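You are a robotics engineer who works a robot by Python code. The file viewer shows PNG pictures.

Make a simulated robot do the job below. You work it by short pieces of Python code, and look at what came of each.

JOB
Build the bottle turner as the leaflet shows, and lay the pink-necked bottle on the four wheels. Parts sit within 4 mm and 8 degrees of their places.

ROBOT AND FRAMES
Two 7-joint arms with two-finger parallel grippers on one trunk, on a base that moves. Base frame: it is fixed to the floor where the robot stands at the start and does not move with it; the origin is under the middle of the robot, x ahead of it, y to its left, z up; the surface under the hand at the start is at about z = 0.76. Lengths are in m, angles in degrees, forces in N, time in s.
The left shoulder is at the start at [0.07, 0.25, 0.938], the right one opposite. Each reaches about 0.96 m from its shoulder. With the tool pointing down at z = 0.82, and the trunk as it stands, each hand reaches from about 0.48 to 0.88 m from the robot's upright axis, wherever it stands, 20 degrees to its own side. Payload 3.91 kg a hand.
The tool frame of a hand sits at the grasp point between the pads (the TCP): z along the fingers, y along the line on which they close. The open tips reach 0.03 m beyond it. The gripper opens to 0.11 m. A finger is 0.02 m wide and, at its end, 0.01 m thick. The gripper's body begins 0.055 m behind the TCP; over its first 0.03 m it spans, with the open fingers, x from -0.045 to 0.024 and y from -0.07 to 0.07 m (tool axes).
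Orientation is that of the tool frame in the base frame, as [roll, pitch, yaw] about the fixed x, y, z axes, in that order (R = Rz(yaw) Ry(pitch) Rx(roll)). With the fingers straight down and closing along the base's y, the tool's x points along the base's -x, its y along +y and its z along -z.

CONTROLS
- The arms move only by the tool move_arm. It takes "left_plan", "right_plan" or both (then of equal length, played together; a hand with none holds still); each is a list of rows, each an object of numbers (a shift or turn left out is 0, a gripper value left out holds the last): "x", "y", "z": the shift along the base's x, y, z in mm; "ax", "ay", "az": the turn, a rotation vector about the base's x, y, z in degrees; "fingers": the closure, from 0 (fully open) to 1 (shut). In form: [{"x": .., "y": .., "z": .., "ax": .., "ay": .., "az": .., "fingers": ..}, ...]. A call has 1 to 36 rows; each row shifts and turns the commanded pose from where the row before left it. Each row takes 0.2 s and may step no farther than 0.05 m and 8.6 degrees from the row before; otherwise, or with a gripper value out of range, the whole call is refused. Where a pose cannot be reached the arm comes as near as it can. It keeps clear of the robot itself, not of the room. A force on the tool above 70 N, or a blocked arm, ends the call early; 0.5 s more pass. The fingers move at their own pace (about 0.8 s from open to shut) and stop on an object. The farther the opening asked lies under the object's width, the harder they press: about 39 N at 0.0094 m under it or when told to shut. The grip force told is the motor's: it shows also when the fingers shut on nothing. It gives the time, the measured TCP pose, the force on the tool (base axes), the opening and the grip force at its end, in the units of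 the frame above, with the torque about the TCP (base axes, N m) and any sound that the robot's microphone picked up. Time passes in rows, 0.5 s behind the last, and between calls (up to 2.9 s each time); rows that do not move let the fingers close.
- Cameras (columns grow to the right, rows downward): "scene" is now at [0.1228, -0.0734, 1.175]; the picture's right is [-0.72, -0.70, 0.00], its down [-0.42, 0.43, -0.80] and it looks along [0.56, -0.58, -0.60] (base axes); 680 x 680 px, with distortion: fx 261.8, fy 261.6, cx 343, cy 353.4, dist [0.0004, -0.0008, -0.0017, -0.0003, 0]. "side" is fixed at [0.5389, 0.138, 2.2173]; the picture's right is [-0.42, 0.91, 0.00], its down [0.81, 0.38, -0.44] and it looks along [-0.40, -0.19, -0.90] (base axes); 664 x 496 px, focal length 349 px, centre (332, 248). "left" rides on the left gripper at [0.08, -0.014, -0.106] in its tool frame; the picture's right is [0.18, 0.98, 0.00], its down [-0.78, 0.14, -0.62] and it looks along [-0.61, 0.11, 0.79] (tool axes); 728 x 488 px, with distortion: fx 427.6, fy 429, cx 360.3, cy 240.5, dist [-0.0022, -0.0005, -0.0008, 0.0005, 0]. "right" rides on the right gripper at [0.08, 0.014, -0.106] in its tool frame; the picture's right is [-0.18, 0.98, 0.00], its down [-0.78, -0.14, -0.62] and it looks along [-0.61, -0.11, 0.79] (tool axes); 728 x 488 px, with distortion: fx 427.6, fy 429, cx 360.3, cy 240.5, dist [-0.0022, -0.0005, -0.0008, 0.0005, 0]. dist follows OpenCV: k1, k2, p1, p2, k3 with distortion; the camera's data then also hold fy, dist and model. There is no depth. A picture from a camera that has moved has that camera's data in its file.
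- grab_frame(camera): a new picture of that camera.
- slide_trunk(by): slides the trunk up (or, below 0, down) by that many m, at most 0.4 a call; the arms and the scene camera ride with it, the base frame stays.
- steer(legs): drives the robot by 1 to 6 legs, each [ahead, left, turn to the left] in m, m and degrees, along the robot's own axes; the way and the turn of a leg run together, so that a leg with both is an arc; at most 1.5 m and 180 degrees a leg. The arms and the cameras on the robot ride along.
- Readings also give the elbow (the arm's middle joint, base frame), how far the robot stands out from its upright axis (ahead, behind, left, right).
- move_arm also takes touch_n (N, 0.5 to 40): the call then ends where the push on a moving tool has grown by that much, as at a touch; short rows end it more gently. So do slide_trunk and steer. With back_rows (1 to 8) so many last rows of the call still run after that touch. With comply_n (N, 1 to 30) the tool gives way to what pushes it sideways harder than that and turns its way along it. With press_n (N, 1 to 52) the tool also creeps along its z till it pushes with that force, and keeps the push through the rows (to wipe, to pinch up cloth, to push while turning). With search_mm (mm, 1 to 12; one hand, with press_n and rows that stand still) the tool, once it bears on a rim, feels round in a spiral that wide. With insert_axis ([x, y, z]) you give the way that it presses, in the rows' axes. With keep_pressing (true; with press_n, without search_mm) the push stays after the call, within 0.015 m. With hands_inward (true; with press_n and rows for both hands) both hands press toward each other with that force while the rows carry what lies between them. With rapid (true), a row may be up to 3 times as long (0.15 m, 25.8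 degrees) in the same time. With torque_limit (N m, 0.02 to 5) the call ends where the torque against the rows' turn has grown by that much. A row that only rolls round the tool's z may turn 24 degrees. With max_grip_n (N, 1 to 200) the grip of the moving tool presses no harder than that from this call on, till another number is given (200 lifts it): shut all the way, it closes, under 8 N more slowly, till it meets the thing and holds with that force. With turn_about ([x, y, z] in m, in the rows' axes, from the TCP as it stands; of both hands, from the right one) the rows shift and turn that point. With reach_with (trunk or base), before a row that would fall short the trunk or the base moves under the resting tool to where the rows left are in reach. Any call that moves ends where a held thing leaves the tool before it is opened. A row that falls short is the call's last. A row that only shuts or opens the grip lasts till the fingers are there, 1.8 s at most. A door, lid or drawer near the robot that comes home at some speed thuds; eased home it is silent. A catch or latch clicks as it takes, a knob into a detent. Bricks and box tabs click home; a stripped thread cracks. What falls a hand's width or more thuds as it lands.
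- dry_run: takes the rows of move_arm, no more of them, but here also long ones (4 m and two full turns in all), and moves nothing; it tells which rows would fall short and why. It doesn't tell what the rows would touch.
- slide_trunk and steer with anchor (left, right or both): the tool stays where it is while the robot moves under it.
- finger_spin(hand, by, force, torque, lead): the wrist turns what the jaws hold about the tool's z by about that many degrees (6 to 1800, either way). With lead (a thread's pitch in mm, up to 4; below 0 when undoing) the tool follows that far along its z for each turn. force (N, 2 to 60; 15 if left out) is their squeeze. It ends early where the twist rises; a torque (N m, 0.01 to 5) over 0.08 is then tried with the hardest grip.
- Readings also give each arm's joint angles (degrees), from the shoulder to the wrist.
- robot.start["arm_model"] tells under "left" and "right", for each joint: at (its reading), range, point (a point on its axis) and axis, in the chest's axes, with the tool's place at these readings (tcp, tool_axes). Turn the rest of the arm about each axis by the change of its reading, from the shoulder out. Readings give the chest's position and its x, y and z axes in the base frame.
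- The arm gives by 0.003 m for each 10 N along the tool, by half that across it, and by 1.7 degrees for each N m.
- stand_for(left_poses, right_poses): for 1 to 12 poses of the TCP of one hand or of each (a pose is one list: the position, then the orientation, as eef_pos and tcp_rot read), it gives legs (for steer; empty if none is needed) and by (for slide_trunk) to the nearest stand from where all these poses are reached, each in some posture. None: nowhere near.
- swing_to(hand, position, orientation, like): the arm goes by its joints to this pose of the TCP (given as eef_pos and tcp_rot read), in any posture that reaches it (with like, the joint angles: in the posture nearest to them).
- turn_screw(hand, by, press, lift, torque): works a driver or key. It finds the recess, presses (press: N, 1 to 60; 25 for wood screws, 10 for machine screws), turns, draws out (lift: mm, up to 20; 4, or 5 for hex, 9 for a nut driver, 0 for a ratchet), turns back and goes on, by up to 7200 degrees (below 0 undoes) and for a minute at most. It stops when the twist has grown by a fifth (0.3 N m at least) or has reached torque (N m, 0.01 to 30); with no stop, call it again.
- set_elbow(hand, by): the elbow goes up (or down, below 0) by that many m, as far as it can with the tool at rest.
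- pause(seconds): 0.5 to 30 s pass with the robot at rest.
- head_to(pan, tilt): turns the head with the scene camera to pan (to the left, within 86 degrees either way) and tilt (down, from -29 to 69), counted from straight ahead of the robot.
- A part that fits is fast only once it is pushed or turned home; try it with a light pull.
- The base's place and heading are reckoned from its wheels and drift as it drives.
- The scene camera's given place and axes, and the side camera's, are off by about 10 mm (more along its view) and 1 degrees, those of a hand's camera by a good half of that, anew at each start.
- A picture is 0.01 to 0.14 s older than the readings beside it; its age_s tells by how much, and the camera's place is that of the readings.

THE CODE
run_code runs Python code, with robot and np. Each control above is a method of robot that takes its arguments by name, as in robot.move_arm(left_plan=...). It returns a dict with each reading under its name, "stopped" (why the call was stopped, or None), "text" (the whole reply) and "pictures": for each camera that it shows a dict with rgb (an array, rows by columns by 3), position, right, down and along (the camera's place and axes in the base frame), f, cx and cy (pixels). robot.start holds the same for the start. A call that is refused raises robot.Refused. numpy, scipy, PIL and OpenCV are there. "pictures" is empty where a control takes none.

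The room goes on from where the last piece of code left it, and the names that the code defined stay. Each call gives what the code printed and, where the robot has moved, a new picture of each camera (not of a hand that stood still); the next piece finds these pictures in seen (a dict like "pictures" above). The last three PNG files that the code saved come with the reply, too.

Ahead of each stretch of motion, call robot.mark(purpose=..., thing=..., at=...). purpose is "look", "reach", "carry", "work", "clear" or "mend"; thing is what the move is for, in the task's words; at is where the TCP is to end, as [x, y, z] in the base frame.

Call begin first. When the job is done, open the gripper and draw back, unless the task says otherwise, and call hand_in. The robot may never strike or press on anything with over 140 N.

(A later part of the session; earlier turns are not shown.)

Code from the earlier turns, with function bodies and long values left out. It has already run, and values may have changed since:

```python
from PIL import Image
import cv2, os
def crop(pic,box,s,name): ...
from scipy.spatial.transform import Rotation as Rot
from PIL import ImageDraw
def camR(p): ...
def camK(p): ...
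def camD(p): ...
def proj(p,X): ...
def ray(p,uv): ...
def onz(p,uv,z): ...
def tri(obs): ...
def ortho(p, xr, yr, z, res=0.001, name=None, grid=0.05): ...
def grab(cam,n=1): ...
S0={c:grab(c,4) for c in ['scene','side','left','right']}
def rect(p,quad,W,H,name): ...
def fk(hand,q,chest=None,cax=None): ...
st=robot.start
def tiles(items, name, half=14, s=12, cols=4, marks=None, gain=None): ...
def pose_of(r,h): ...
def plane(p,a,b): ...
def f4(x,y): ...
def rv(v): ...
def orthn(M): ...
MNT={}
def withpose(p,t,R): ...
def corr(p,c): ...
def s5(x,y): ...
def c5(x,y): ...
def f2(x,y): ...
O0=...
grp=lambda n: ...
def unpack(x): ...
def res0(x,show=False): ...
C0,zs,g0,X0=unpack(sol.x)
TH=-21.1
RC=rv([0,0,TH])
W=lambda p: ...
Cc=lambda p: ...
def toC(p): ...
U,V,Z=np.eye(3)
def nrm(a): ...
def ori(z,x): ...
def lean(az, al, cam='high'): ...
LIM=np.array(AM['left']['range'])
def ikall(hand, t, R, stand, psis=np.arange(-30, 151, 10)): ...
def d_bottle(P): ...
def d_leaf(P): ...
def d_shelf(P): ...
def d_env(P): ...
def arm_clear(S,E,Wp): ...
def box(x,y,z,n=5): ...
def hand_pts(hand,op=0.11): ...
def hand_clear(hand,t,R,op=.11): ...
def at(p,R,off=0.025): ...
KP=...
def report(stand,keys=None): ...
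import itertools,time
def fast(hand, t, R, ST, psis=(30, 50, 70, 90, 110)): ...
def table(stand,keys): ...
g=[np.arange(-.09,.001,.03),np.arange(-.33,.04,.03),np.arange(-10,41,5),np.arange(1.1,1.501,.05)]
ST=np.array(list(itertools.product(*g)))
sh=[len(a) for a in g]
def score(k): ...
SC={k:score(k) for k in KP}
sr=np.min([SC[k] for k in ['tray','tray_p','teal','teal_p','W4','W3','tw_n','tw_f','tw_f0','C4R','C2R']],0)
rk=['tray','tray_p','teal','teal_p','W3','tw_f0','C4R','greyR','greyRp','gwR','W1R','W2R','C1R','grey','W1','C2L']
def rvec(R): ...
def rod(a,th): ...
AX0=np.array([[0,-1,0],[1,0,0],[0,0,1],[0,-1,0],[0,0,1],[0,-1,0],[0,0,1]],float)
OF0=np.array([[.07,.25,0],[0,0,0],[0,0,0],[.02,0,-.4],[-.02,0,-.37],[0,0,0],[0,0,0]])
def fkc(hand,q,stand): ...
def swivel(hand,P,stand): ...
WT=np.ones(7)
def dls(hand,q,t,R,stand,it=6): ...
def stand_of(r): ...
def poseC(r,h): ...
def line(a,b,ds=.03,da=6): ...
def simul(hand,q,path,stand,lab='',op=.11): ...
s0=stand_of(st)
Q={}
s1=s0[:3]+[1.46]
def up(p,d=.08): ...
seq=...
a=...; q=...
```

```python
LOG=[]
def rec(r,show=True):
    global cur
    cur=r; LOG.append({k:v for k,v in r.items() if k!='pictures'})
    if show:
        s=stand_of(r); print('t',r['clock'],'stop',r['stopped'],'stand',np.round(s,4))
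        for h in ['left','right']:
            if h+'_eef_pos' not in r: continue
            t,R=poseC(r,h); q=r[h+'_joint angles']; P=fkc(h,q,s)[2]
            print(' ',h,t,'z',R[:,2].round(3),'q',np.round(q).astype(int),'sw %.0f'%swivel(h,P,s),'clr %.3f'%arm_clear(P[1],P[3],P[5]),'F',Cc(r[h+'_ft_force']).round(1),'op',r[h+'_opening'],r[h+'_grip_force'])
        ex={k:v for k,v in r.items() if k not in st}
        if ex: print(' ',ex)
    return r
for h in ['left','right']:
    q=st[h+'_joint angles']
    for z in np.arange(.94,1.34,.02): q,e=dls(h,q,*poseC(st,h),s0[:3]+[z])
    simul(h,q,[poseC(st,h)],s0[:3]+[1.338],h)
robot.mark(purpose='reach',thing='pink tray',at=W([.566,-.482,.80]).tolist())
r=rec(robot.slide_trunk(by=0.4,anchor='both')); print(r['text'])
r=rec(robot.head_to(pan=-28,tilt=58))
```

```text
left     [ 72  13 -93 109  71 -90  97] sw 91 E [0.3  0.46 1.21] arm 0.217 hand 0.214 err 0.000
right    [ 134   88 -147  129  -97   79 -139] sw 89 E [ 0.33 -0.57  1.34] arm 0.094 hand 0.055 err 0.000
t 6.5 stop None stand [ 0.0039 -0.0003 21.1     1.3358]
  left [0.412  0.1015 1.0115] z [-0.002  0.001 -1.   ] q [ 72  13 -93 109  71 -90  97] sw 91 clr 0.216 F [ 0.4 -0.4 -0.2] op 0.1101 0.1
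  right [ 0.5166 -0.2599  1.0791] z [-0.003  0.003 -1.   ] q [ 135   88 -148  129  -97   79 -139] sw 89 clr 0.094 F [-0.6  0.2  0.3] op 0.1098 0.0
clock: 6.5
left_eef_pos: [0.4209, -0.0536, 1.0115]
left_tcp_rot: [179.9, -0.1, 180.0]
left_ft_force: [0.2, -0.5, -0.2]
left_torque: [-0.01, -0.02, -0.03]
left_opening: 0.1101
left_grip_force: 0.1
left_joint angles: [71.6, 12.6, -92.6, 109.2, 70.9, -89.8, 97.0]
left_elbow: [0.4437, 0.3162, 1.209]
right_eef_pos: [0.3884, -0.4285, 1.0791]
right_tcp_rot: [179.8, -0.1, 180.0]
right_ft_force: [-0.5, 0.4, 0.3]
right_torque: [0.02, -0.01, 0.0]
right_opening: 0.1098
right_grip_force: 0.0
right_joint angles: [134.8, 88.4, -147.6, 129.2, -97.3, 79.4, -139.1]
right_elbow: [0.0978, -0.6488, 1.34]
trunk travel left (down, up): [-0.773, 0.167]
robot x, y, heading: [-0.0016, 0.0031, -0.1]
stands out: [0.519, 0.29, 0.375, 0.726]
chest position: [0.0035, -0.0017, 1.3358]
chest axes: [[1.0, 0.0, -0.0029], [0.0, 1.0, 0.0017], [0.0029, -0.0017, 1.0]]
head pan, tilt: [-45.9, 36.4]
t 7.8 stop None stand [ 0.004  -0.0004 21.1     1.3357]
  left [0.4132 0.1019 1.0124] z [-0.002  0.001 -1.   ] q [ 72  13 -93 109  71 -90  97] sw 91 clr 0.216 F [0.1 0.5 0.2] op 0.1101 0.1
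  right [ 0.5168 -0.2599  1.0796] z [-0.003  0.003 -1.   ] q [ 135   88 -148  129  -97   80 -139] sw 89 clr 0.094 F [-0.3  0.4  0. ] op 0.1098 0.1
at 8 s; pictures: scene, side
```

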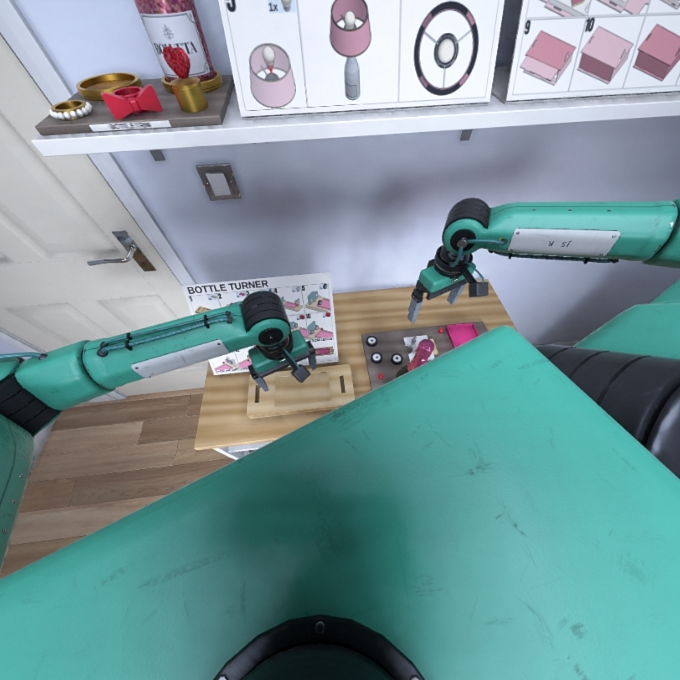

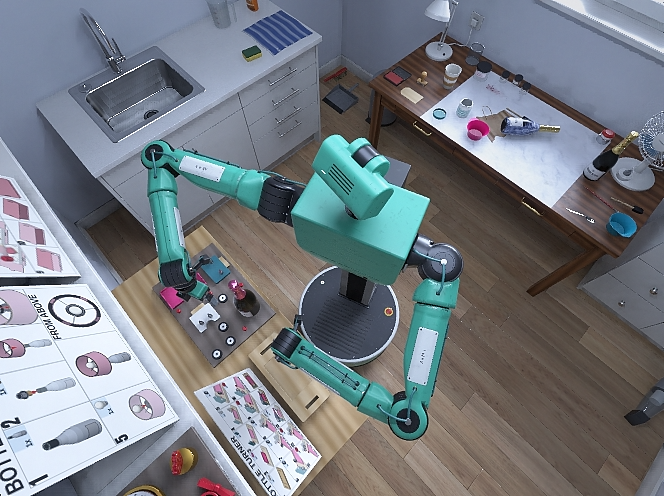

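```python
S1={c:grab(c,2) for c in ['scene','side','left','right']}
for h in ['left','right']:
    for r_,S_ in ((st,S0),(cur,S1)):
        t,R=pose_of(r_,h); p=S_[h]; tf,Rf,_,_=fk(h,r_[h+'_joint angles'],np.array(r_['chest position']),r_['chest axes'])
        print(h,'cam',p['position'],p['along'],'rel',R.T@(p['position']-t),'fk',tf,'tcp',t)
    a=cv2.cvtColor(S0[h]['rgb'],cv2.COLOR_RGB2GRAY); b=cv2.cvtColor(S1[h]['rgb'],cv2.COLOR_RGB2GRAY)
    pts=np.float32(list(O0[h].values()))[:,None]; p1,_,_=cv2.calcOpticalFlowPyrLK(a,b,pts,None); print((p1-pts)[:,0].round(2).tolist())
crop(S1['scene'],(170,260,350,390),8,'a.png')
```

```text
left cam [ 0.3407 -0.0669  1.1197] [ 0.605   0.1101 -0.7886] rel [ 0.0802 -0.0145 -0.1067] fk [ 0.4177 -0.0509  1.0149] tcp [ 0.4207 -0.0522  1.0129]
left cam [ 0.341  -0.0666  1.1181] [ 0.6044  0.1108 -0.789 ] rel [ 0.0814 -0.0127 -0.1056] fk [ 0.4188 -0.0517  1.013 ] tcp [ 0.4222 -0.0537  1.0124]
[[1.4600000381469727, -2.25], [3.0299999713897705, -1.2400000095367432], [-0.75, 0.27000001072883606], [-0.23000000417232513, 0.5799999833106995], [-163.60000610351562, -90.44999694824219], [-0.25999999046325684, -0.3400000035762787], [-0.699999988079071, 0.18000000715255737], [-0.8500000238418579, -1.4700000286102295], [-0.2800000011920929, -0.6000000238418579], [-0.7200000286102295, 0.019999999552965164]]
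right cam [ 0.3075 -0.414   1.184 ] [ 0.605  -0.1094 -0.7886] rel [ 0.081   0.0145 -0.1043] fk [ 0.3852 -0.426   1.0799] tcp [ 0.3883 -0.4283  1.0795]
right cam [ 0.3079 -0.4143  1.1841] [ 0.6043 -0.1086 -0.7893] rel [ 0.0809  0.0146 -0.1043] fk [ 0.3857 -0.4262  1.08  ] tcp [ 0.3886 -0.4285  1.0796]
[[0.1899999976158142, -1.2899999618530273], [1.1299999952316284, -1.0399999618530273], [85.58000183105469, 16.260000228881836], [-4.510000228881836, 1.3799999952316284], [0.07000000029802322, -0.07999999821186066], [-0.029999999329447746, -0.029999999329447746], [-0.0, -0.14000000059604645], [-0.10999999940395355, -0.05000000074505806]]
at 8 s; pictures: a.png
```

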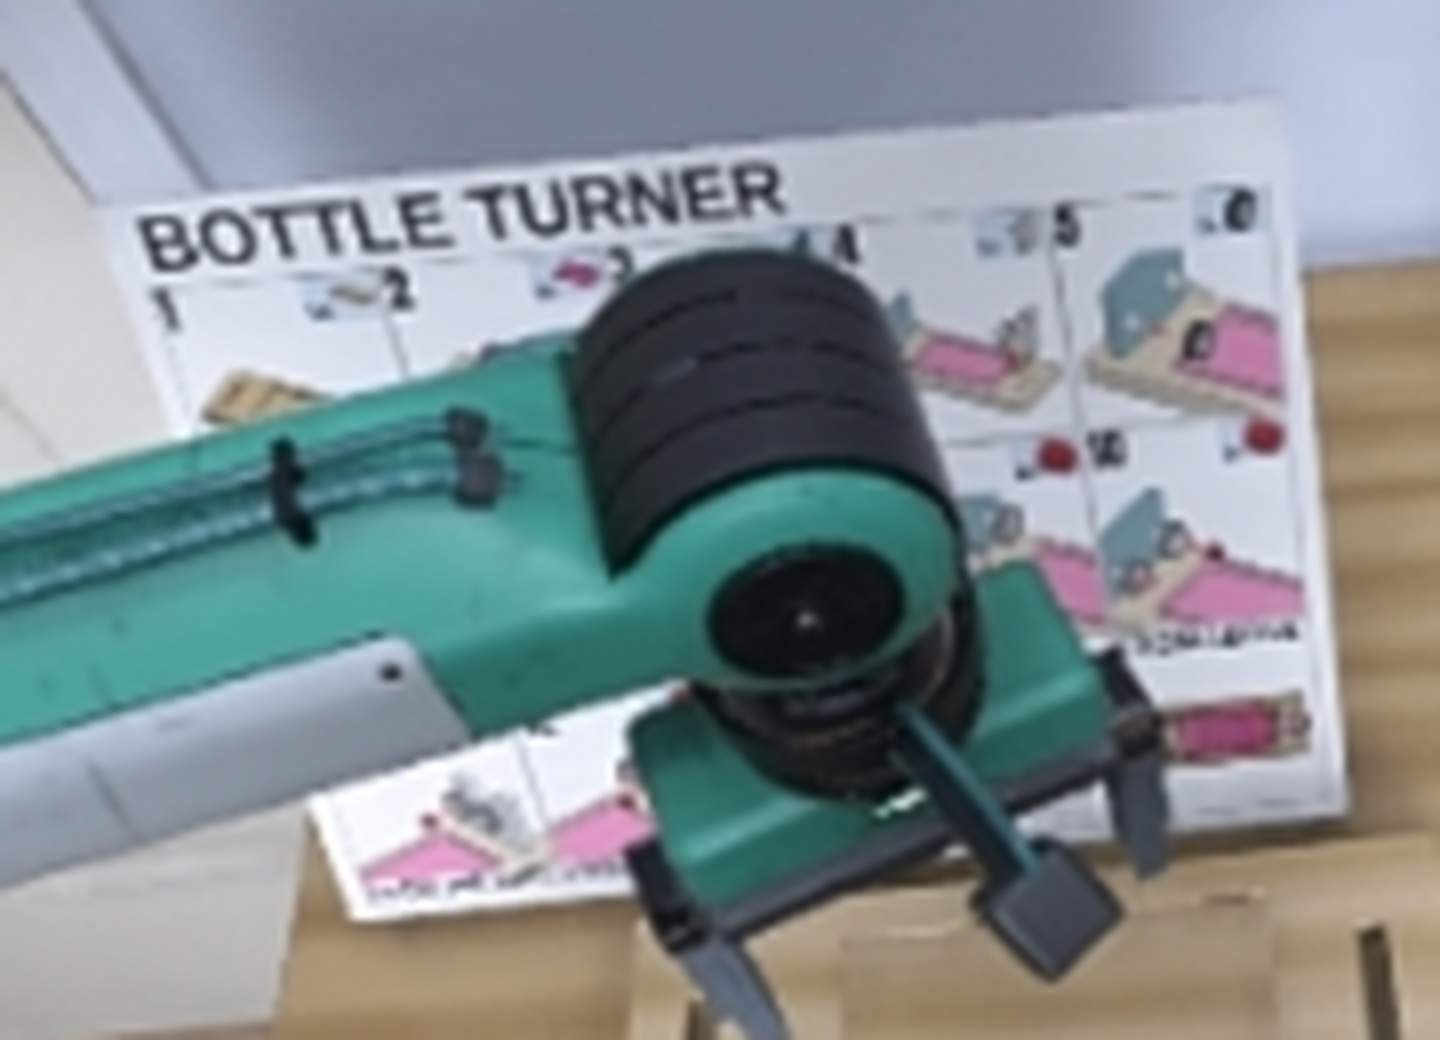

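```python
K2={'tray':([.566,-.482,.775],0,0),'tray_p':([.467,.099,.79],90,0),'tray_p-':([.467,.099,.79],-90,0),'teal':([.405,-.458,.785],0,45),'teal_p':([.467,.228,.816],90,-45),
'grey':([.573,-.30,.775],90,30),'grey_p':([.467,-.025,.835],-90,-60),'grey40':([.573,-.30,.775],90,40),'grey_p50':([.467,-.025,.835],-90,-50),
'W4':([.468,-.3245,.775],-45,45),'W3':([.54,-.223,.775],0,45),'W2':([.553,-.156,.775],-45,45),'W1':([.622,-.152,.775],-45,45),'W2b':([.553,-.156,.775],105,45),'W1b':([.622,-.152,.775],130,45),
'tw_n':([.43,.2,.816],90,-45),'tw_f':([.504,.2,.816],90,-45),'gw_f':([.489,0,.84],-90,-45),
'C1':([.481,-.156,.775],90,45),'C2':([.377,-.319,.775],-60,45),'C3':([.493,-.38,.775],0,45),'C4':([.637,-.408,.775],-90,45)}
for zt in (1.42,):
  for k,(p,az,al) in K2.items():
    t,R=at(p,lean(az,al)); s='%-8s h%.3f '%(k,hand_clear('right',t,R,.06))
    for x in ikall('right',t,R,s0[:3]+[zt],psis=[100,125]):
        if x[1][5]<0 and x[1][1]<90: s+=' | %d %s %.3f'%(x[0],np.round(x[1]).astype(int),arm_clear(*x[2:]))
    print(s)
```

```text
tray     h0.189  | 100 [  6  68 -50  70  79 -44  17] 0.220 | 125 [  46   71 -109   70   99  -29   18] 0.184
tray_p   h0.059  | 100 [  57   21 -110   84   58  -59    9] 0.074 | 125 [  71   12 -133   84   70  -43   18] 0.073
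tray_p-  h0.059  | 100 [  57   21 -110   84   58  -59 -171] 0.074 | 125 [  71   12 -133   84   70  -43 -162] 0.073
teal     h0.133  | 100 [ 11  62 -58  64  91 -84  12] 0.188 | 125 [  39   64 -104   64  112  -70    9] 0.188
teal_p   h0.069  | 100 [  53   22 -110   80   31  -11   29] 0.046 | 125 [  67   13 -134   80  -37  -12  117] 0.091
grey     h0.049  | 100 [ 42  50 -93  79  48 -75 -21] 0.051 | 125 [  64   45 -129   79   63  -61  -10] 0.065
grey_p   h0.068 
grey40   h0.049  | 100 [ 43  45 -95  75  45 -83 -19] 0.038 | 125 [  62   40 -128   75   62  -71   -9] 0.057
grey_p50 h0.078  | 125 [  67    6 -133   73   86  -91 -171] 0.103
W4       h0.064  | 100 [ 18  59 -65  61 122 -69  38] 0.174 | 125 [  42   60 -108   61  147  -60   28] 0.175
W3       h0.077  | 100 [ 46  38 -92  45 106 -86  21] 0.080 | 125 [  57   35 -121   45  129  -77   17] 0.100
W2       h0.066  | 100 [ 42  45 -88  54 129 -65  48] 0.095 | 125 [  56   42 -121   54  157  -58   37] 0.109
W1       h0.101  | 100 [ 46  33 -90  29 134 -77  40] 0.075 | 125 [  53   32 -118   29  159  -73   34] 0.090
W2b      h0.008  | 100 [  48   29 -105   74   42  -92  -16] 0.008 | 125 [  62   22 -132   74   61  -80   -6] 0.062
W1b      h0.002  | 100 [  47   32 -104   74   24  -83  -35] 0.005 | 125 [  62   25 -131   74   41  -75  -21] 0.054
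tw_n     h0.101  | 100 [  52   25 -111   87   12  -15   46] 0.024 | 125 [  67   16 -135   87  -32  -18  111] 0.090
tw_f     h0.037  | 100 [  53   25 -108   78   58   -9    0] 0.043 | 125 [  67   18 -133   78  -57   -9  134] 0.084
gw_f     h0.062 
C1       h0.012  | 100 [  48   29 -107   78   53  -95    0] -0.003 | 125 [  62   21 -133   78   71  -81    8] 0.055
C2       h0.030  | 100 [-13  63 -39  78 121 -55  47] 0.143 | 125 [ 21  70 -91  78 150 -44  32] 0.143
C3       h0.098  | 100 [ 33  52 -78  51  98 -86  12] 0.145 | 125 [  49   51 -114   51  121  -75    8] 0.150
C4       h0.173
at 8 s; pictures: none, as the robot has not moved
```

```python
g=[np.array([-.03,0.0]),np.arange(-.24,.04,.03),np.arange(-15,26,5),np.arange(1.1,1.501,.04)]
ST=np.array(list(itertools.product(*g))); sh=[len(a) for a in g]
def score2(h,p,az,al,psis):
    cl,j2,j6,D=fast(h,*at(p,lean(az,al)),ST,psis=psis)
    return np.min([cl.min(1),(j2.min(1)+23)*.015,(115-j6.max(1))*.01,(0.768-D)*3],0).reshape(sh)
sr=np.min([score2('right',*K2[k],(118,132)) for k in ['tray','tray_p','teal','teal_p','W4','tw_n','tw_f','C2']],0)
KL={'grey':([.573,-.30,.775],90,40),'W1':K2['W1b'],'W2':K2['W2b'],'C1':K2['C1'],'C4':([.637,-.408,.775],92,50)}
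for keys in (['grey','W1','W2','C1'],list(KL)):
    sl=np.min([score2('left',*KL[k],(75,100)) for k in keys],0)
    tot=np.minimum(sr.max(3),sl.max(3))
    for i in np.argsort(-tot.ravel())[:6]:
        ix=np.unravel_index(i,tot.shape); print([round(float(g[j][ix[j]]),2) for j in range(3)],round(tot[ix],3),'R',(sr[ix]*1000).astype(int),'L',(sl[ix]*1000).astype(int))
    tot=np.minimum(sr,sl)
    for i in np.argsort(-tot.ravel())[:5]: print('one height',ST[i],round(tot.ravel()[i],3))
print(g[3])
```

```text
[0.0, -0.09, 15.0] 0.066 R [ 7 20 25 29 32 36 40 45 50 58 65] L [  86   78   58   31   -4  -59 -215 -213 -212 -215 -291]
[0.0, -0.18, 25.0] 0.058 R [23 34 40 42 44 46 48 50 54 58 25] L [  76   63   44   18  -17  -72 -226 -225 -223 -222 -292]
[0.0, -0.03, 10.0] 0.057 R [ 0 10 15 20 25 30 35 42 49 58 37] L [  57   43   21   -9  -52 -126 -230 -229 -228 -246 -321]
[0.0, -0.15, 20.0] 0.056 R [16 26 31 33 36 38 41 45 49 56 29] L [  82   80   79   60   26  -21 -109 -199 -198 -197 -274]
[0.0, 0.0, 5.0] 0.056 R [-10  -4   1   7  13  20  27  35  45  56 -16] L [  89   76   53   23  -19  -91 -205 -204 -202 -242 -317]
[0.0, -0.06, 10.0] 0.055 R [ 0  8 13 17 21 26 32 38 46 55 55] L [  89   88   86   67   31  -20 -124 -189 -187 -206 -282]
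one height [ 0.   -0.18 25.    1.18] 0.041
one height [ 0.   -0.21 25.    1.26] 0.036
one height [ 0.   -0.21 25.    1.22] 0.034
one height [ 0.   -0.18 25.    1.14] 0.034
one height [ 0.   -0.15 20.    1.22] 0.034
[0.0, 0.03, -10.0] 0.025 R [ -55  -44  -33  -22  -11    0   11   25    5  -73 -155] L [  38   -9 -136 -135 -134 -163 -221 -284 -351 -422 -495]
[0.0, -0.06, 0.0] 0.023 R [-26 -23 -18 -11  -4   3  12  23  12 -17 -71] L [  54   23  -29 -167 -167 -166 -178 -242 -310 -382 -457]
[0.0, -0.15, 10.0] 0.019 R [  -4   -3   -1    1    5   10   16   18  -12  -55 -141] L [  47   20  -21  -96 -192 -191 -190 -221 -289 -361 -437]
[0.0, -0.03, -5.0] 0.018 R [-41 -36 -29 -20 -10   0  10  18  -5 -34 -86] L [  92   66   16 -105 -132 -132 -172 -237 -305 -376 -451]
[0.0, -0.24, 20.0] 0.016 R [   6    5    6    7    9   12   16   -2  -52 -134 -133] L [  18   -9  -52 -131 -216 -215 -214 -224 -293 -365 -440]
[0.0, -0.12, 5.0] 0.013 R [ -15  -14  -11   -7   -1    4   12   -2  -31  -70 -159] L [  80   67   28  -35 -160 -159 -158 -208 -277 -349 -425]
one height [ 0.   -0.24 20.    1.1 ] 0.006
one height [ 0.   -0.18 15.    1.1 ] -0.0
one height [ 0.   -0.21 15.    1.18] -0.001
one height [ 0.   -0.21 15.    1.1 ] -0.001
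one height [ 0.   -0.21 15.    1.14] -0.002
[1.1  1.14 1.18 1.22 1.26 1.3  1.34 1.38 1.42 1.46 1.5 ]
at 8 s; pictures: none, as the robot has not moved
```

```python
from scipy.interpolate import PchipInterpolator
MNT['left']=(np.array([0.08,-0.0143,-0.106]),MNT['left'][1]); MNT['right']=(np.array([0.08,0.0143,-0.106]),MNT['right'][1])
def tool_from_pic(p,h):
    R=orthn(camR(p))@MNT[h][1].T; return Cc(p['position']-R@MNT[h][0]),RC.T@R
def now(h): return tool_from_pic(grab(h),h)
def R_of(a): # az, alpha, gamma
    return rv([0,0,a[0]])@rv([a[2] if len(a)>2 else 0,0,0])@lean(0,a[1])
def a_of(R,near=0):
    e=Rot.from_matrix(R@lean(0,0).T).as_euler('ZXY',degrees=True); return np.array([(e[0]-near+180)%360-180+near,e[2],e[1]])
AZ={'left':21.,'right':21.}
def curve(h,wps,start=None,az0=None):
    t,R=start or now(h); P=np.array([np.r_[t,a_of(R,AZ[h] if az0 is None else az0)]]+[np.r_[w,[0]*(6-len(w))] for w in wps])
    d=np.diff(P,axis=0); s=np.r_[0,np.cumsum(np.hypot(np.linalg.norm(d[:,:3],axis=1)/.04,np.linalg.norm(d[:,3:],axis=1)/8)+1e-6)]
    X=PchipInterpolator(s,P)(np.linspace(0,s[-1],400)); return X
def sample(X,v=.04,w=8.3,n=None,ramp=2.5):
    Rs=Rot.from_euler('ZXY',X[:,[3,5,4]],degrees=True)
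    c=np.r_[0,np.cumsum(np.maximum(np.linalg.norm(np.diff(X[:,:3],axis=0),axis=1)/v,np.degrees((Rs[1:]*Rs[:-1].inv()).magnitude())/w)+1e-9)]
    def prof(n): k=np.arange(n)+.5; return np.minimum(1,np.minimum(k+.5,n-k)/ramp)
    if n is None:
        n=1
        while prof(n).sum()<c[-1]: n+=1
    cs=np.cumsum(prof(n)); cs=cs/cs[-1]*c[-1]
    Y=np.stack([np.interp(cs,c,X[:,i]) for i in range(6)],1)
    return [(y[:3],R_of(y[3:])) for y in np.vstack([X[:1],Y])]
def torows(path,fing=None):
    rows=[]
    for a,b in zip(path[:-1],path[1:]):
        d=W(b[0]-a[0])*1000; r=W(rvec(b[1]@a[1].T)); rows.append(dict(zip(['x','y','z','ax','ay','az'],map(float,np.r_[d,r]))))
    if fing is not None:
        for i,f in (fing.items() if isinstance(fing,dict) else [(0,fing)]): rows[i]['fingers']=float(f)
    return rows
def check(h,path,op=.11,q=None,stand=None,lab=''):
    return simul(h,cur[h+'_joint angles'] if q is None else q,path[1:],stand or stand_of(cur),lab or '%s n=%d'%(h[0],len(path)-1),op)
SEEN=[]
def move(**kw):
    r=rec(robot.move_arm(**kw)); return r
s1=stand_of(cur)[:3]+[1.44]; Q={}
for h in ['left','right']:
    q=cur[h+'_joint angles']
    for z in np.arange(1.34,1.441,.02): q,e=dls(h,q,*poseC(cur,h),s1[:3]+[z])
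    Q[h]=q
Xr=curve('right',[[.575,-.42,1.03,6,0],[.596,-.482,.90,0,0]])
Xl=curve('left',[[.32,.19,.93,0,-25],[.30,.215,.86,-8,-35]])
pr=sample(Xr,v=.03); pl=sample(Xl,n=len(pr)-1)
q=check('right',pr,q=Q['right'],stand=s1); check('left',pl,q=Q['left'],stand=s1)
def chain(q,a,az,segs,stand,op=.06):
    for lab,wps in segs:
        p=sample(curve('right',wps,a,az)); q=check('right',p,op,q=q,stand=stand,lab='%s %d'%(lab,len(p)-1)); a=p[-1]; az=wps[-1][3]
    return q,a,az
def wp(p,az,al,back=0,off=.025,ga=0):
    R=R_of([az,al,ga]); return np.r_[np.array(p)-R[:,2]*(off+back),az,al,ga]
S_=chain(q,pr[-1],0,[('down',[[.596,-.482,.802,0,0]]),('carry',[[.596,-.47,.87,-15,0],[.59,-.3,.9,-85,0],[.57,-.19,.9,-100,0],[.5,-.06,.89,-105,0],[.467,.069,.85,-90,0]]),
('back',[[.47,.04,.9,-90,0],[.51,-.07,.94,-110,0],[.58,-.2,.96,-150,0],[.58,-.36,.96,-220,-25],[.53,-.46,.94,-310,-10],wp([.405,-.458,.785],-360,45,.07)])],s1,.11)
```

```text
r n=13   [  83   73 -146   78  -73   30 -163] sw 131 E [ 0.41 -0.52  1.41] arm 0.068 hand 0.058 err 0.000
l n=13   [  52   32 -125  110  -10  -59   99] sw 106 E [0.16 0.54 1.22] arm 0.227 hand 0.219 err 0.000
down 5   [  52   65 -118   61  -67   27 -172] sw 131 E [ 0.42 -0.49  1.32] arm 0.116 hand 0.196 err 0.000
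carry 23 [  65   23 -120   89 -119   53   14] sw 110 E [ 0.52 -0.22  1.27] arm 0.066 hand 0.049 err 0.000
back 41  [   2   34   12   56 -151  115  172] sw 32 E [ 0.27 -0.41  1.11] arm 0.061 hand 0.061 err 0.061
at 8 s; pictures: none, as the robot has not moved
```

```python
r=rec(robot.slide_trunk(by=0.10,anchor='both'))
Xr=curve('right',[[.575,-.42,1.03,6,0],[.596,-.482,.875,0,0]])
Xl=curve('left',[[.32,.19,.93,0,-25],[.29,.225,.86,-8,-35]])
pr=sample(Xr,v=.03); pl=sample(Xl,n=len(pr)-1)
check('right',pr); check('left',pl)
d=robot.dry_run(right_plan=torows(pr),left_plan=torows(pl)); print(d['text'])
if 'fall short' not in d['text'] or 'no row' in d['text']:
    r=move(right_plan=torows(pr),left_plan=torows(pl)); AZ.update(right=0,left=-8); print(r['pictures'].keys())
    for h in AZ: t,R=now(h); print(h,t,a_of(R,AZ[h]))
```

```text
t 9.9 stop None stand [ 0.005  -0.0007 21.1     1.4369]
  left [0.4133 0.1017 1.0126] z [-0.002  0.001 -1.   ] q [ 65  12 -99 102  62 -82  94] sw 91 clr 0.214 F [-0.5 -0.7  0.4] op 0.1101 0.2
  right [ 0.5152 -0.2589  1.0774] z [-0.003  0.003 -1.   ] q [ 115   80 -147  124 -106   61 -134] sw 104 clr 0.093 F [ 0.1 -0.1 -0.6] op 0.1098 0.0
r n=14   [  78   71 -144   75  -69   27 -165] sw 134 E [ 0.42 -0.51  1.39] arm 0.068 hand 0.058 err 0.000
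l n=14   [  52   34 -126  111  -11  -58   99] sw 107 E [0.15 0.55 1.22] arm 0.226 hand 0.218 err 0.000
every row is in reach
t 13.9 stop None stand [ 0.0034 -0.0001 21.1     1.4373]
  left [0.2897 0.2262 0.8612] z [ 0.571 -0.079 -0.817] q [  52   34 -126  112  -11  -58   99] sw 106 clr 0.402 F [-0.5 -0.5 -0.1] op 0.1101 0.0
  right [ 0.5944 -0.4824  0.8781] z [ 0.    -0.003 -1.   ] q [  63   75 -120   76  -81   34 -162] sw 123 clr 0.135 F [-0.2 -0.3  0.6] op 0.1098 0.0
  {"left joints allow a turn about the tool's z of": [290.0, -200.0], "right joints allow a turn about the tool's z of": [340.0, -10.0]}
dict_keys([])
left [0.2876 0.2267 0.8623] [ -7.9041 -35.1859   0.0287]
right [ 0.5944 -0.4823  0.8782] [ 0.0814 -0.0123 -0.0811]
at 14 s; pictures: scene, right, left, side
```

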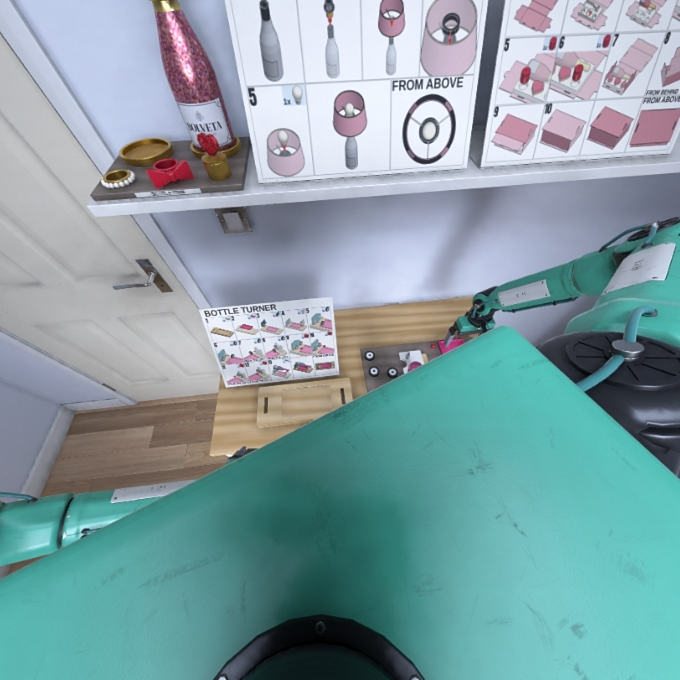

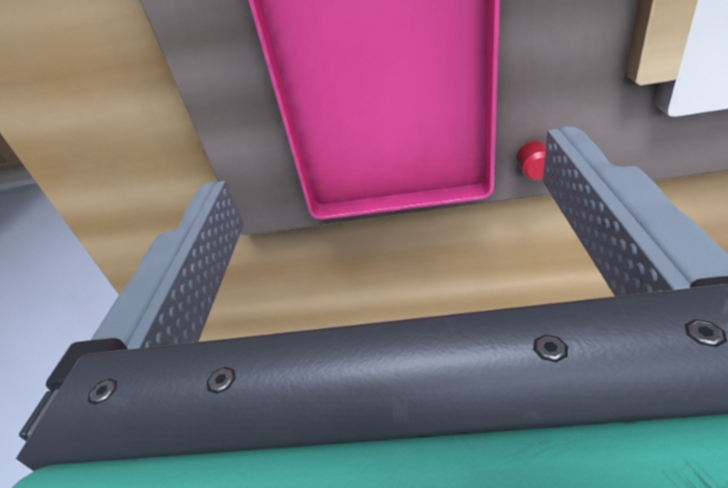

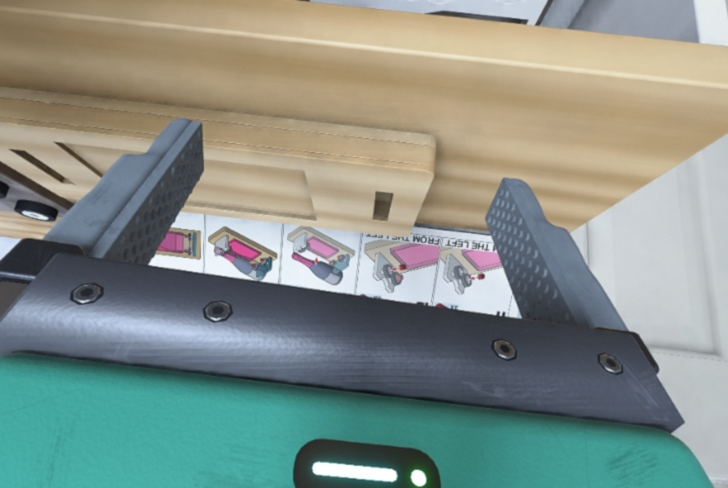

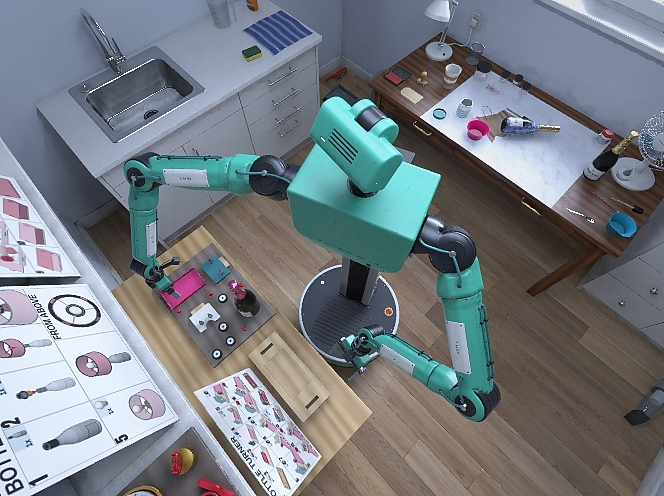

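```python
CAL={c:np.array(C0[c]) for c in C0}
def cal(p,h): return toC(corr(p,CAL[h]))
def shot(h,n=3):
    p=grab(h,n); p['hand']=h; p['log']=len(LOG)-1; SEEN.append(p); return p
for c in S0: S0[c]['hand']=c
def K(p): return cal(p,p['hand'])
def overlay(p,curves,name=None,box=None,s=3,pad=25,flip=True,gain=None,col=(0,255,0,170)):
    uvs=[proj(p,np.asarray(c,float)) for c in curves]
    if box is None:
        a=np.vstack(uvs); H,Wd=p['rgb'].shape[:2]; a=a[(a[:,0]>-5000)]
        box=(max(0,int(a[:,0].min()-pad)),max(0,int(a[:,1].min()-pad)),min(Wd,int(a[:,0].max()+pad)),min(H,int(a[:,1].max()+pad)))
    s=min(s,1500/(box[2]-box[0]),1100/(box[3]-box[1]))
    mu,mv=np.meshgrid(np.arange(box[0],box[2],1/s).astype(np.float32),np.arange(box[1],box[3],1/s).astype(np.float32))
    a=cv2.remap(p['rgb'],mu,mv,cv2.INTER_CUBIC)
    if gain: a=((a/255.)**gain*255).astype(np.uint8)
    im=Image.fromarray(a); d=ImageDraw.Draw(im,'RGBA')
    for uv in uvs:
        q=(uv-box[:2])*s
        if len(q)==1: d.ellipse([q[0,0]-2,q[0,1]-2,q[0,0]+2,q[0,1]+2],fill=col)
        else: d.line([tuple(x) for x in q],fill=col)
    if flip: im=im.rotate(180)
    if name: im.save(name)
    return im
def seg(a,b,n=12): return np.linspace(a,b,n)
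def rectc(c,a,b):
    c,a,b=map(np.asarray,(c,a,b)); P=[c+a+b,c+a-b,c-a-b,c-a+b,c+a+b]; return np.vstack([seg(P[i],P[i+1]) for i in range(4)])
def circ(c,r,ax=Z,n=48):
    ax=nrm(ax); e=nrm(np.cross(ax,U if abs(ax[0])<.9 else V)); f=np.cross(ax,e); th=np.linspace(0,2*np.pi,n+1)[:,None]; return np.asarray(c)+r*(e*np.cos(th)+f*np.sin(th))
R1=shot('right'); L1=shot('left')
ortho(K(R1),(0.54,0.68),(-0.59,-0.33),0.781,0.0002,'a.png',grid=0.01)
BASEC=[rectc([.4672,.2397,.7828],U*.03,V*.0062),rectc([.4674,-.0278,.7828],U*.03,V*.0062),rectc([.4673,.099,.7828],U*.0505,V*.0857)]
overlay(K(L1),BASEC,'b.png',box=(0,80,520,320),s=3)
overlay(K(R1),[rectc([.566,-.482,z],U*.085,V*.05) for z in (.781,.7665)]+[rectc([.505,-.351,.7665],U*.16,V*.23)],'c.png',box=(200,0,728,260),s=3)
```

```text
at 14 s; pictures: a.png, b.png, c.png
```

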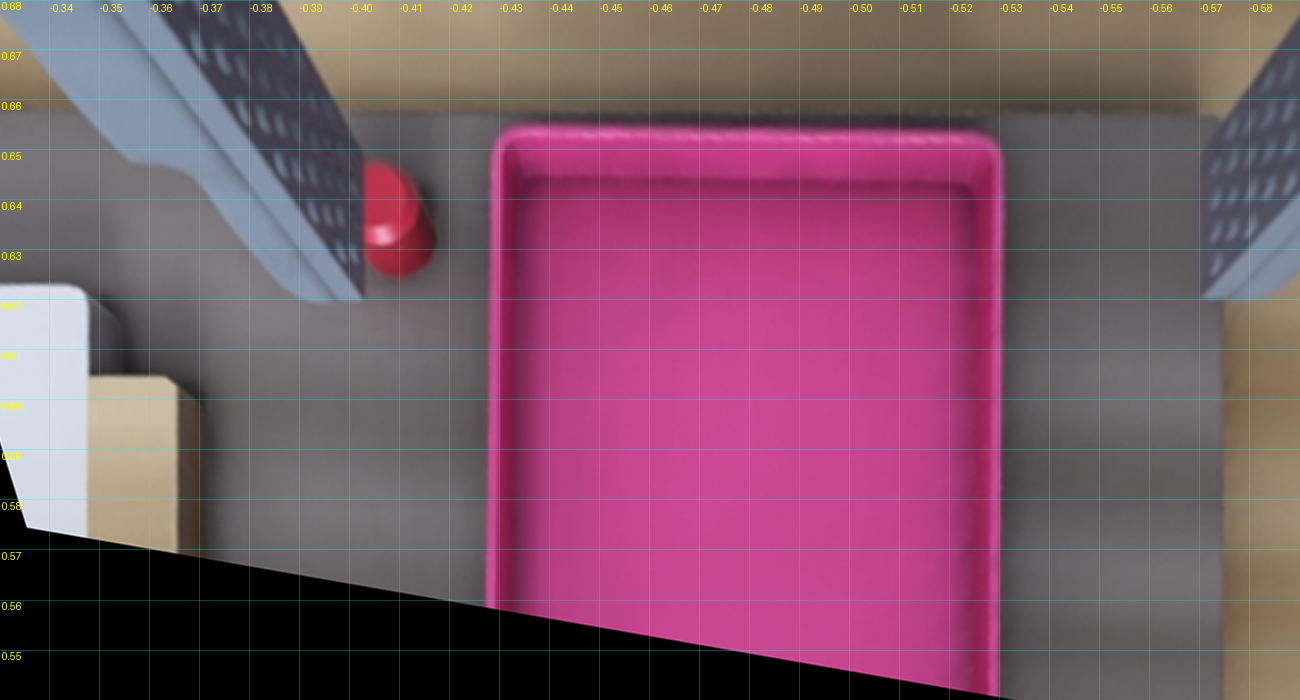

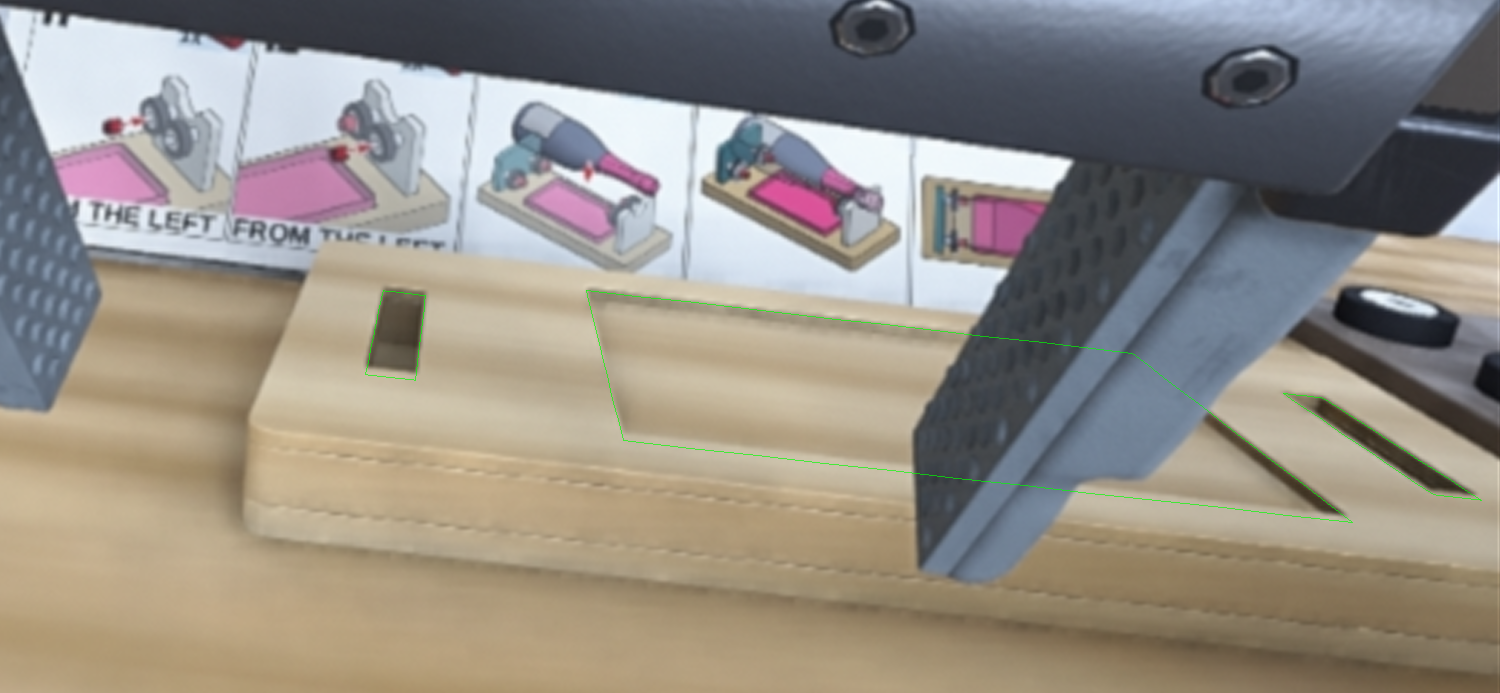

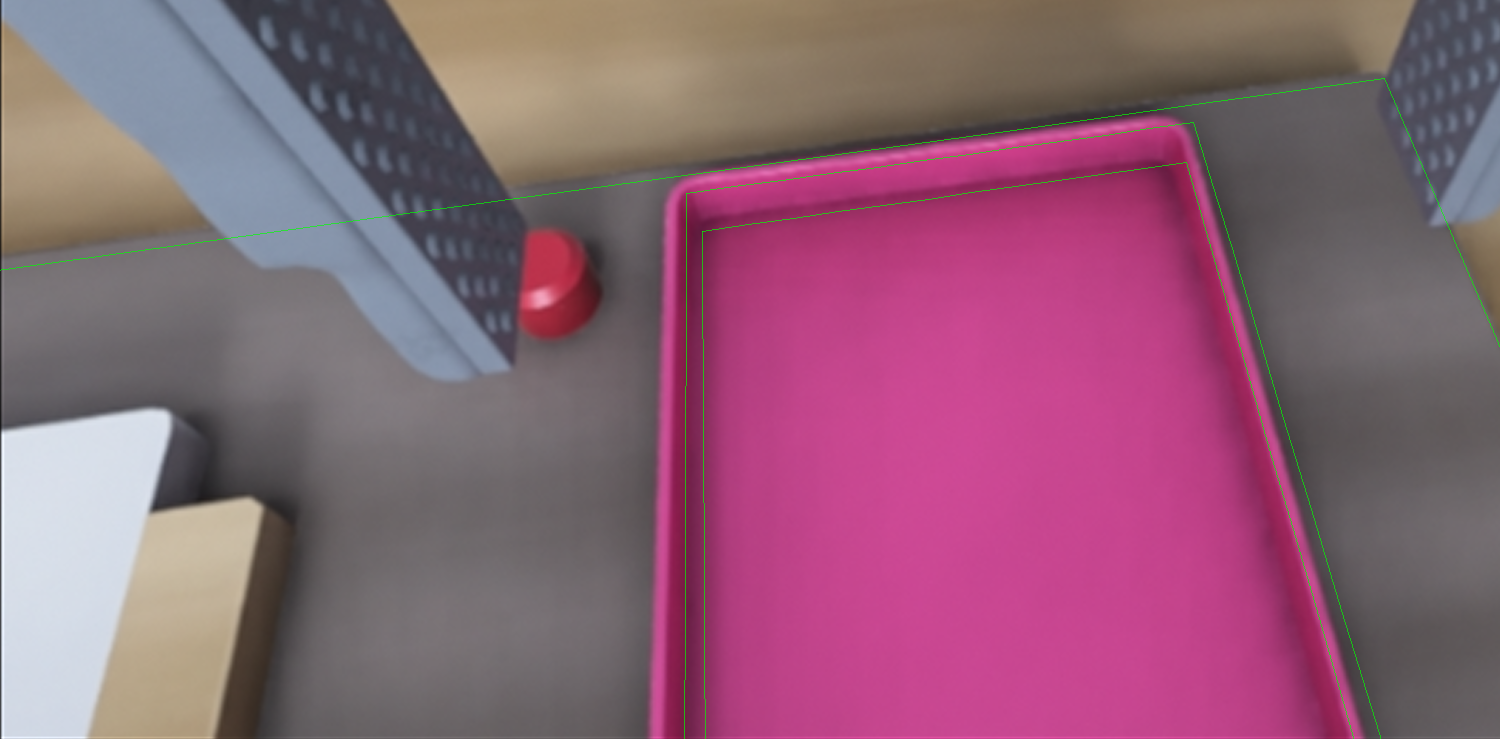

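```python
def go(h,wps,v=.04,w=8.3,fing=None,op=None,tail=(),ramp=2.5,**kw):
    p=sample(curve(h,wps),v=v,w=w,ramp=ramp); check(h,p,op or cur[h+'_opening']); rows=torows(p,fing)+list(tail)
    d=robot.dry_run(**{h+'_plan':rows})
    if 'every row is in reach' not in d['text']: print('NOT RUN',d['text']); raise RuntimeError('dry run')
    r=move(**{h+'_plan':rows},**kw); t,R=now(h); a=a_of(R,wps[-1][3]); AZ[h]=a[0]
    print('  at',t,a.round(2),'off mm',((t-wps[-1][:3])*1000).round(1)); return r
def mark(pu,th,p): robot.mark(purpose=pu,thing=th,at=[round(float(x),4) for x in W(np.array(p[:3]))])
mark('reach','pink tray',[.596,-.4791,.8045])
r=go('right',[[.596,-.4791,.8045,-0.7,0]],v=.02,tail=[dict(),dict(fingers=1.0)],max_grip_n=20)
print(r['text'])
R2=shot('right')
ortho(K(R2),(0.52,0.68),(-0.57,-0.39),0.785,0.00015,'a.png',grid=0.01)
```

```text
r n=6    [  52   65 -118   63  -69   28 -170] sw 130 E [ 0.42 -0.49  1.32] arm 0.139 hand 0.192 err 0.000
t 16.3 stop None stand [ 0.0037  0.     21.1     1.4373]
  left [0.2902 0.2259 0.8614] z [ 0.571 -0.079 -0.817] q [  52   34 -125  112  -11  -58   99] sw 106 clr 0.402 F [-0.3 -0.8 -0.4] op 0.1101 0.1
  right [ 0.5986 -0.4779  0.8062] z [-0.    -0.002 -1.   ] q [  52   66 -116   63  -70   28 -169] sw 128 clr 0.156 F [-0.8  0.7 -0.2] op 0.0988 17.9
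  {'left_mean force': [-0.03, -0.05, -0.16], 'right_mean force': [-0.05, -0.02, 0.12], "right joints allow a turn about the tool's z of": [350.0, 0.0]}
  at [ 0.5971 -0.4794  0.8039] [-0.81  0.04  0.03] off mm [ 1.1 -0.3 -0.6]
clock: 16.3
left_eef_pos: [0.3521, 0.1063, 0.8614]
left_tcp_rot: [-180.0, 35.2, 151.0]
left_ft_force: [-0.6, -0.6, -0.4]
left_mean force: [-0.03, -0.05, -0.16]
left_torque: [0.0, 0.01, 0.01]
left_opening: 0.1101
left_grip_force: 0.1
left_joint angles: [51.6, 34.5, -125.4, 111.6, -11.3, -58.5, 98.7]
left_elbow: [0.3268, 0.4627, 1.2176]
right_eef_pos: [0.3864, -0.6613, 0.8062]
right_tcp_rot: [-179.9, 0.0, 158.0]
right_ft_force: [-0.5, 0.9, -0.2]
right_mean force: [-0.05, -0.02, 0.12]
right_torque: [0.0, 0.0, -0.02]
right_opening: 0.0988
right_grip_force: 17.9
right_joint angles: [51.7, 65.9, -116.4, 62.9, -70.0, 28.5, -168.9]
right_elbow: [0.2056, -0.6077, 1.321]
right joints allow a turn about the tool's z of: [350.0, 0.0]
trunk travel left (down, up): [-0.873, 0.067]
robot x, y, heading: [-0.0016, 0.0031, -0.1]
stands out: [0.439, 0.29, 0.544, 0.726]
chest position: [0.0035, -0.0013, 1.4373]
chest axes: [[1.0, 0.0, -0.0027], [0.0, 1.0, 0.0014], [0.0027, -0.0014, 1.0]]
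head pan, tilt: [-28.0, 58.0]
at 16 s; pictures: scene, right, side, a.png
```

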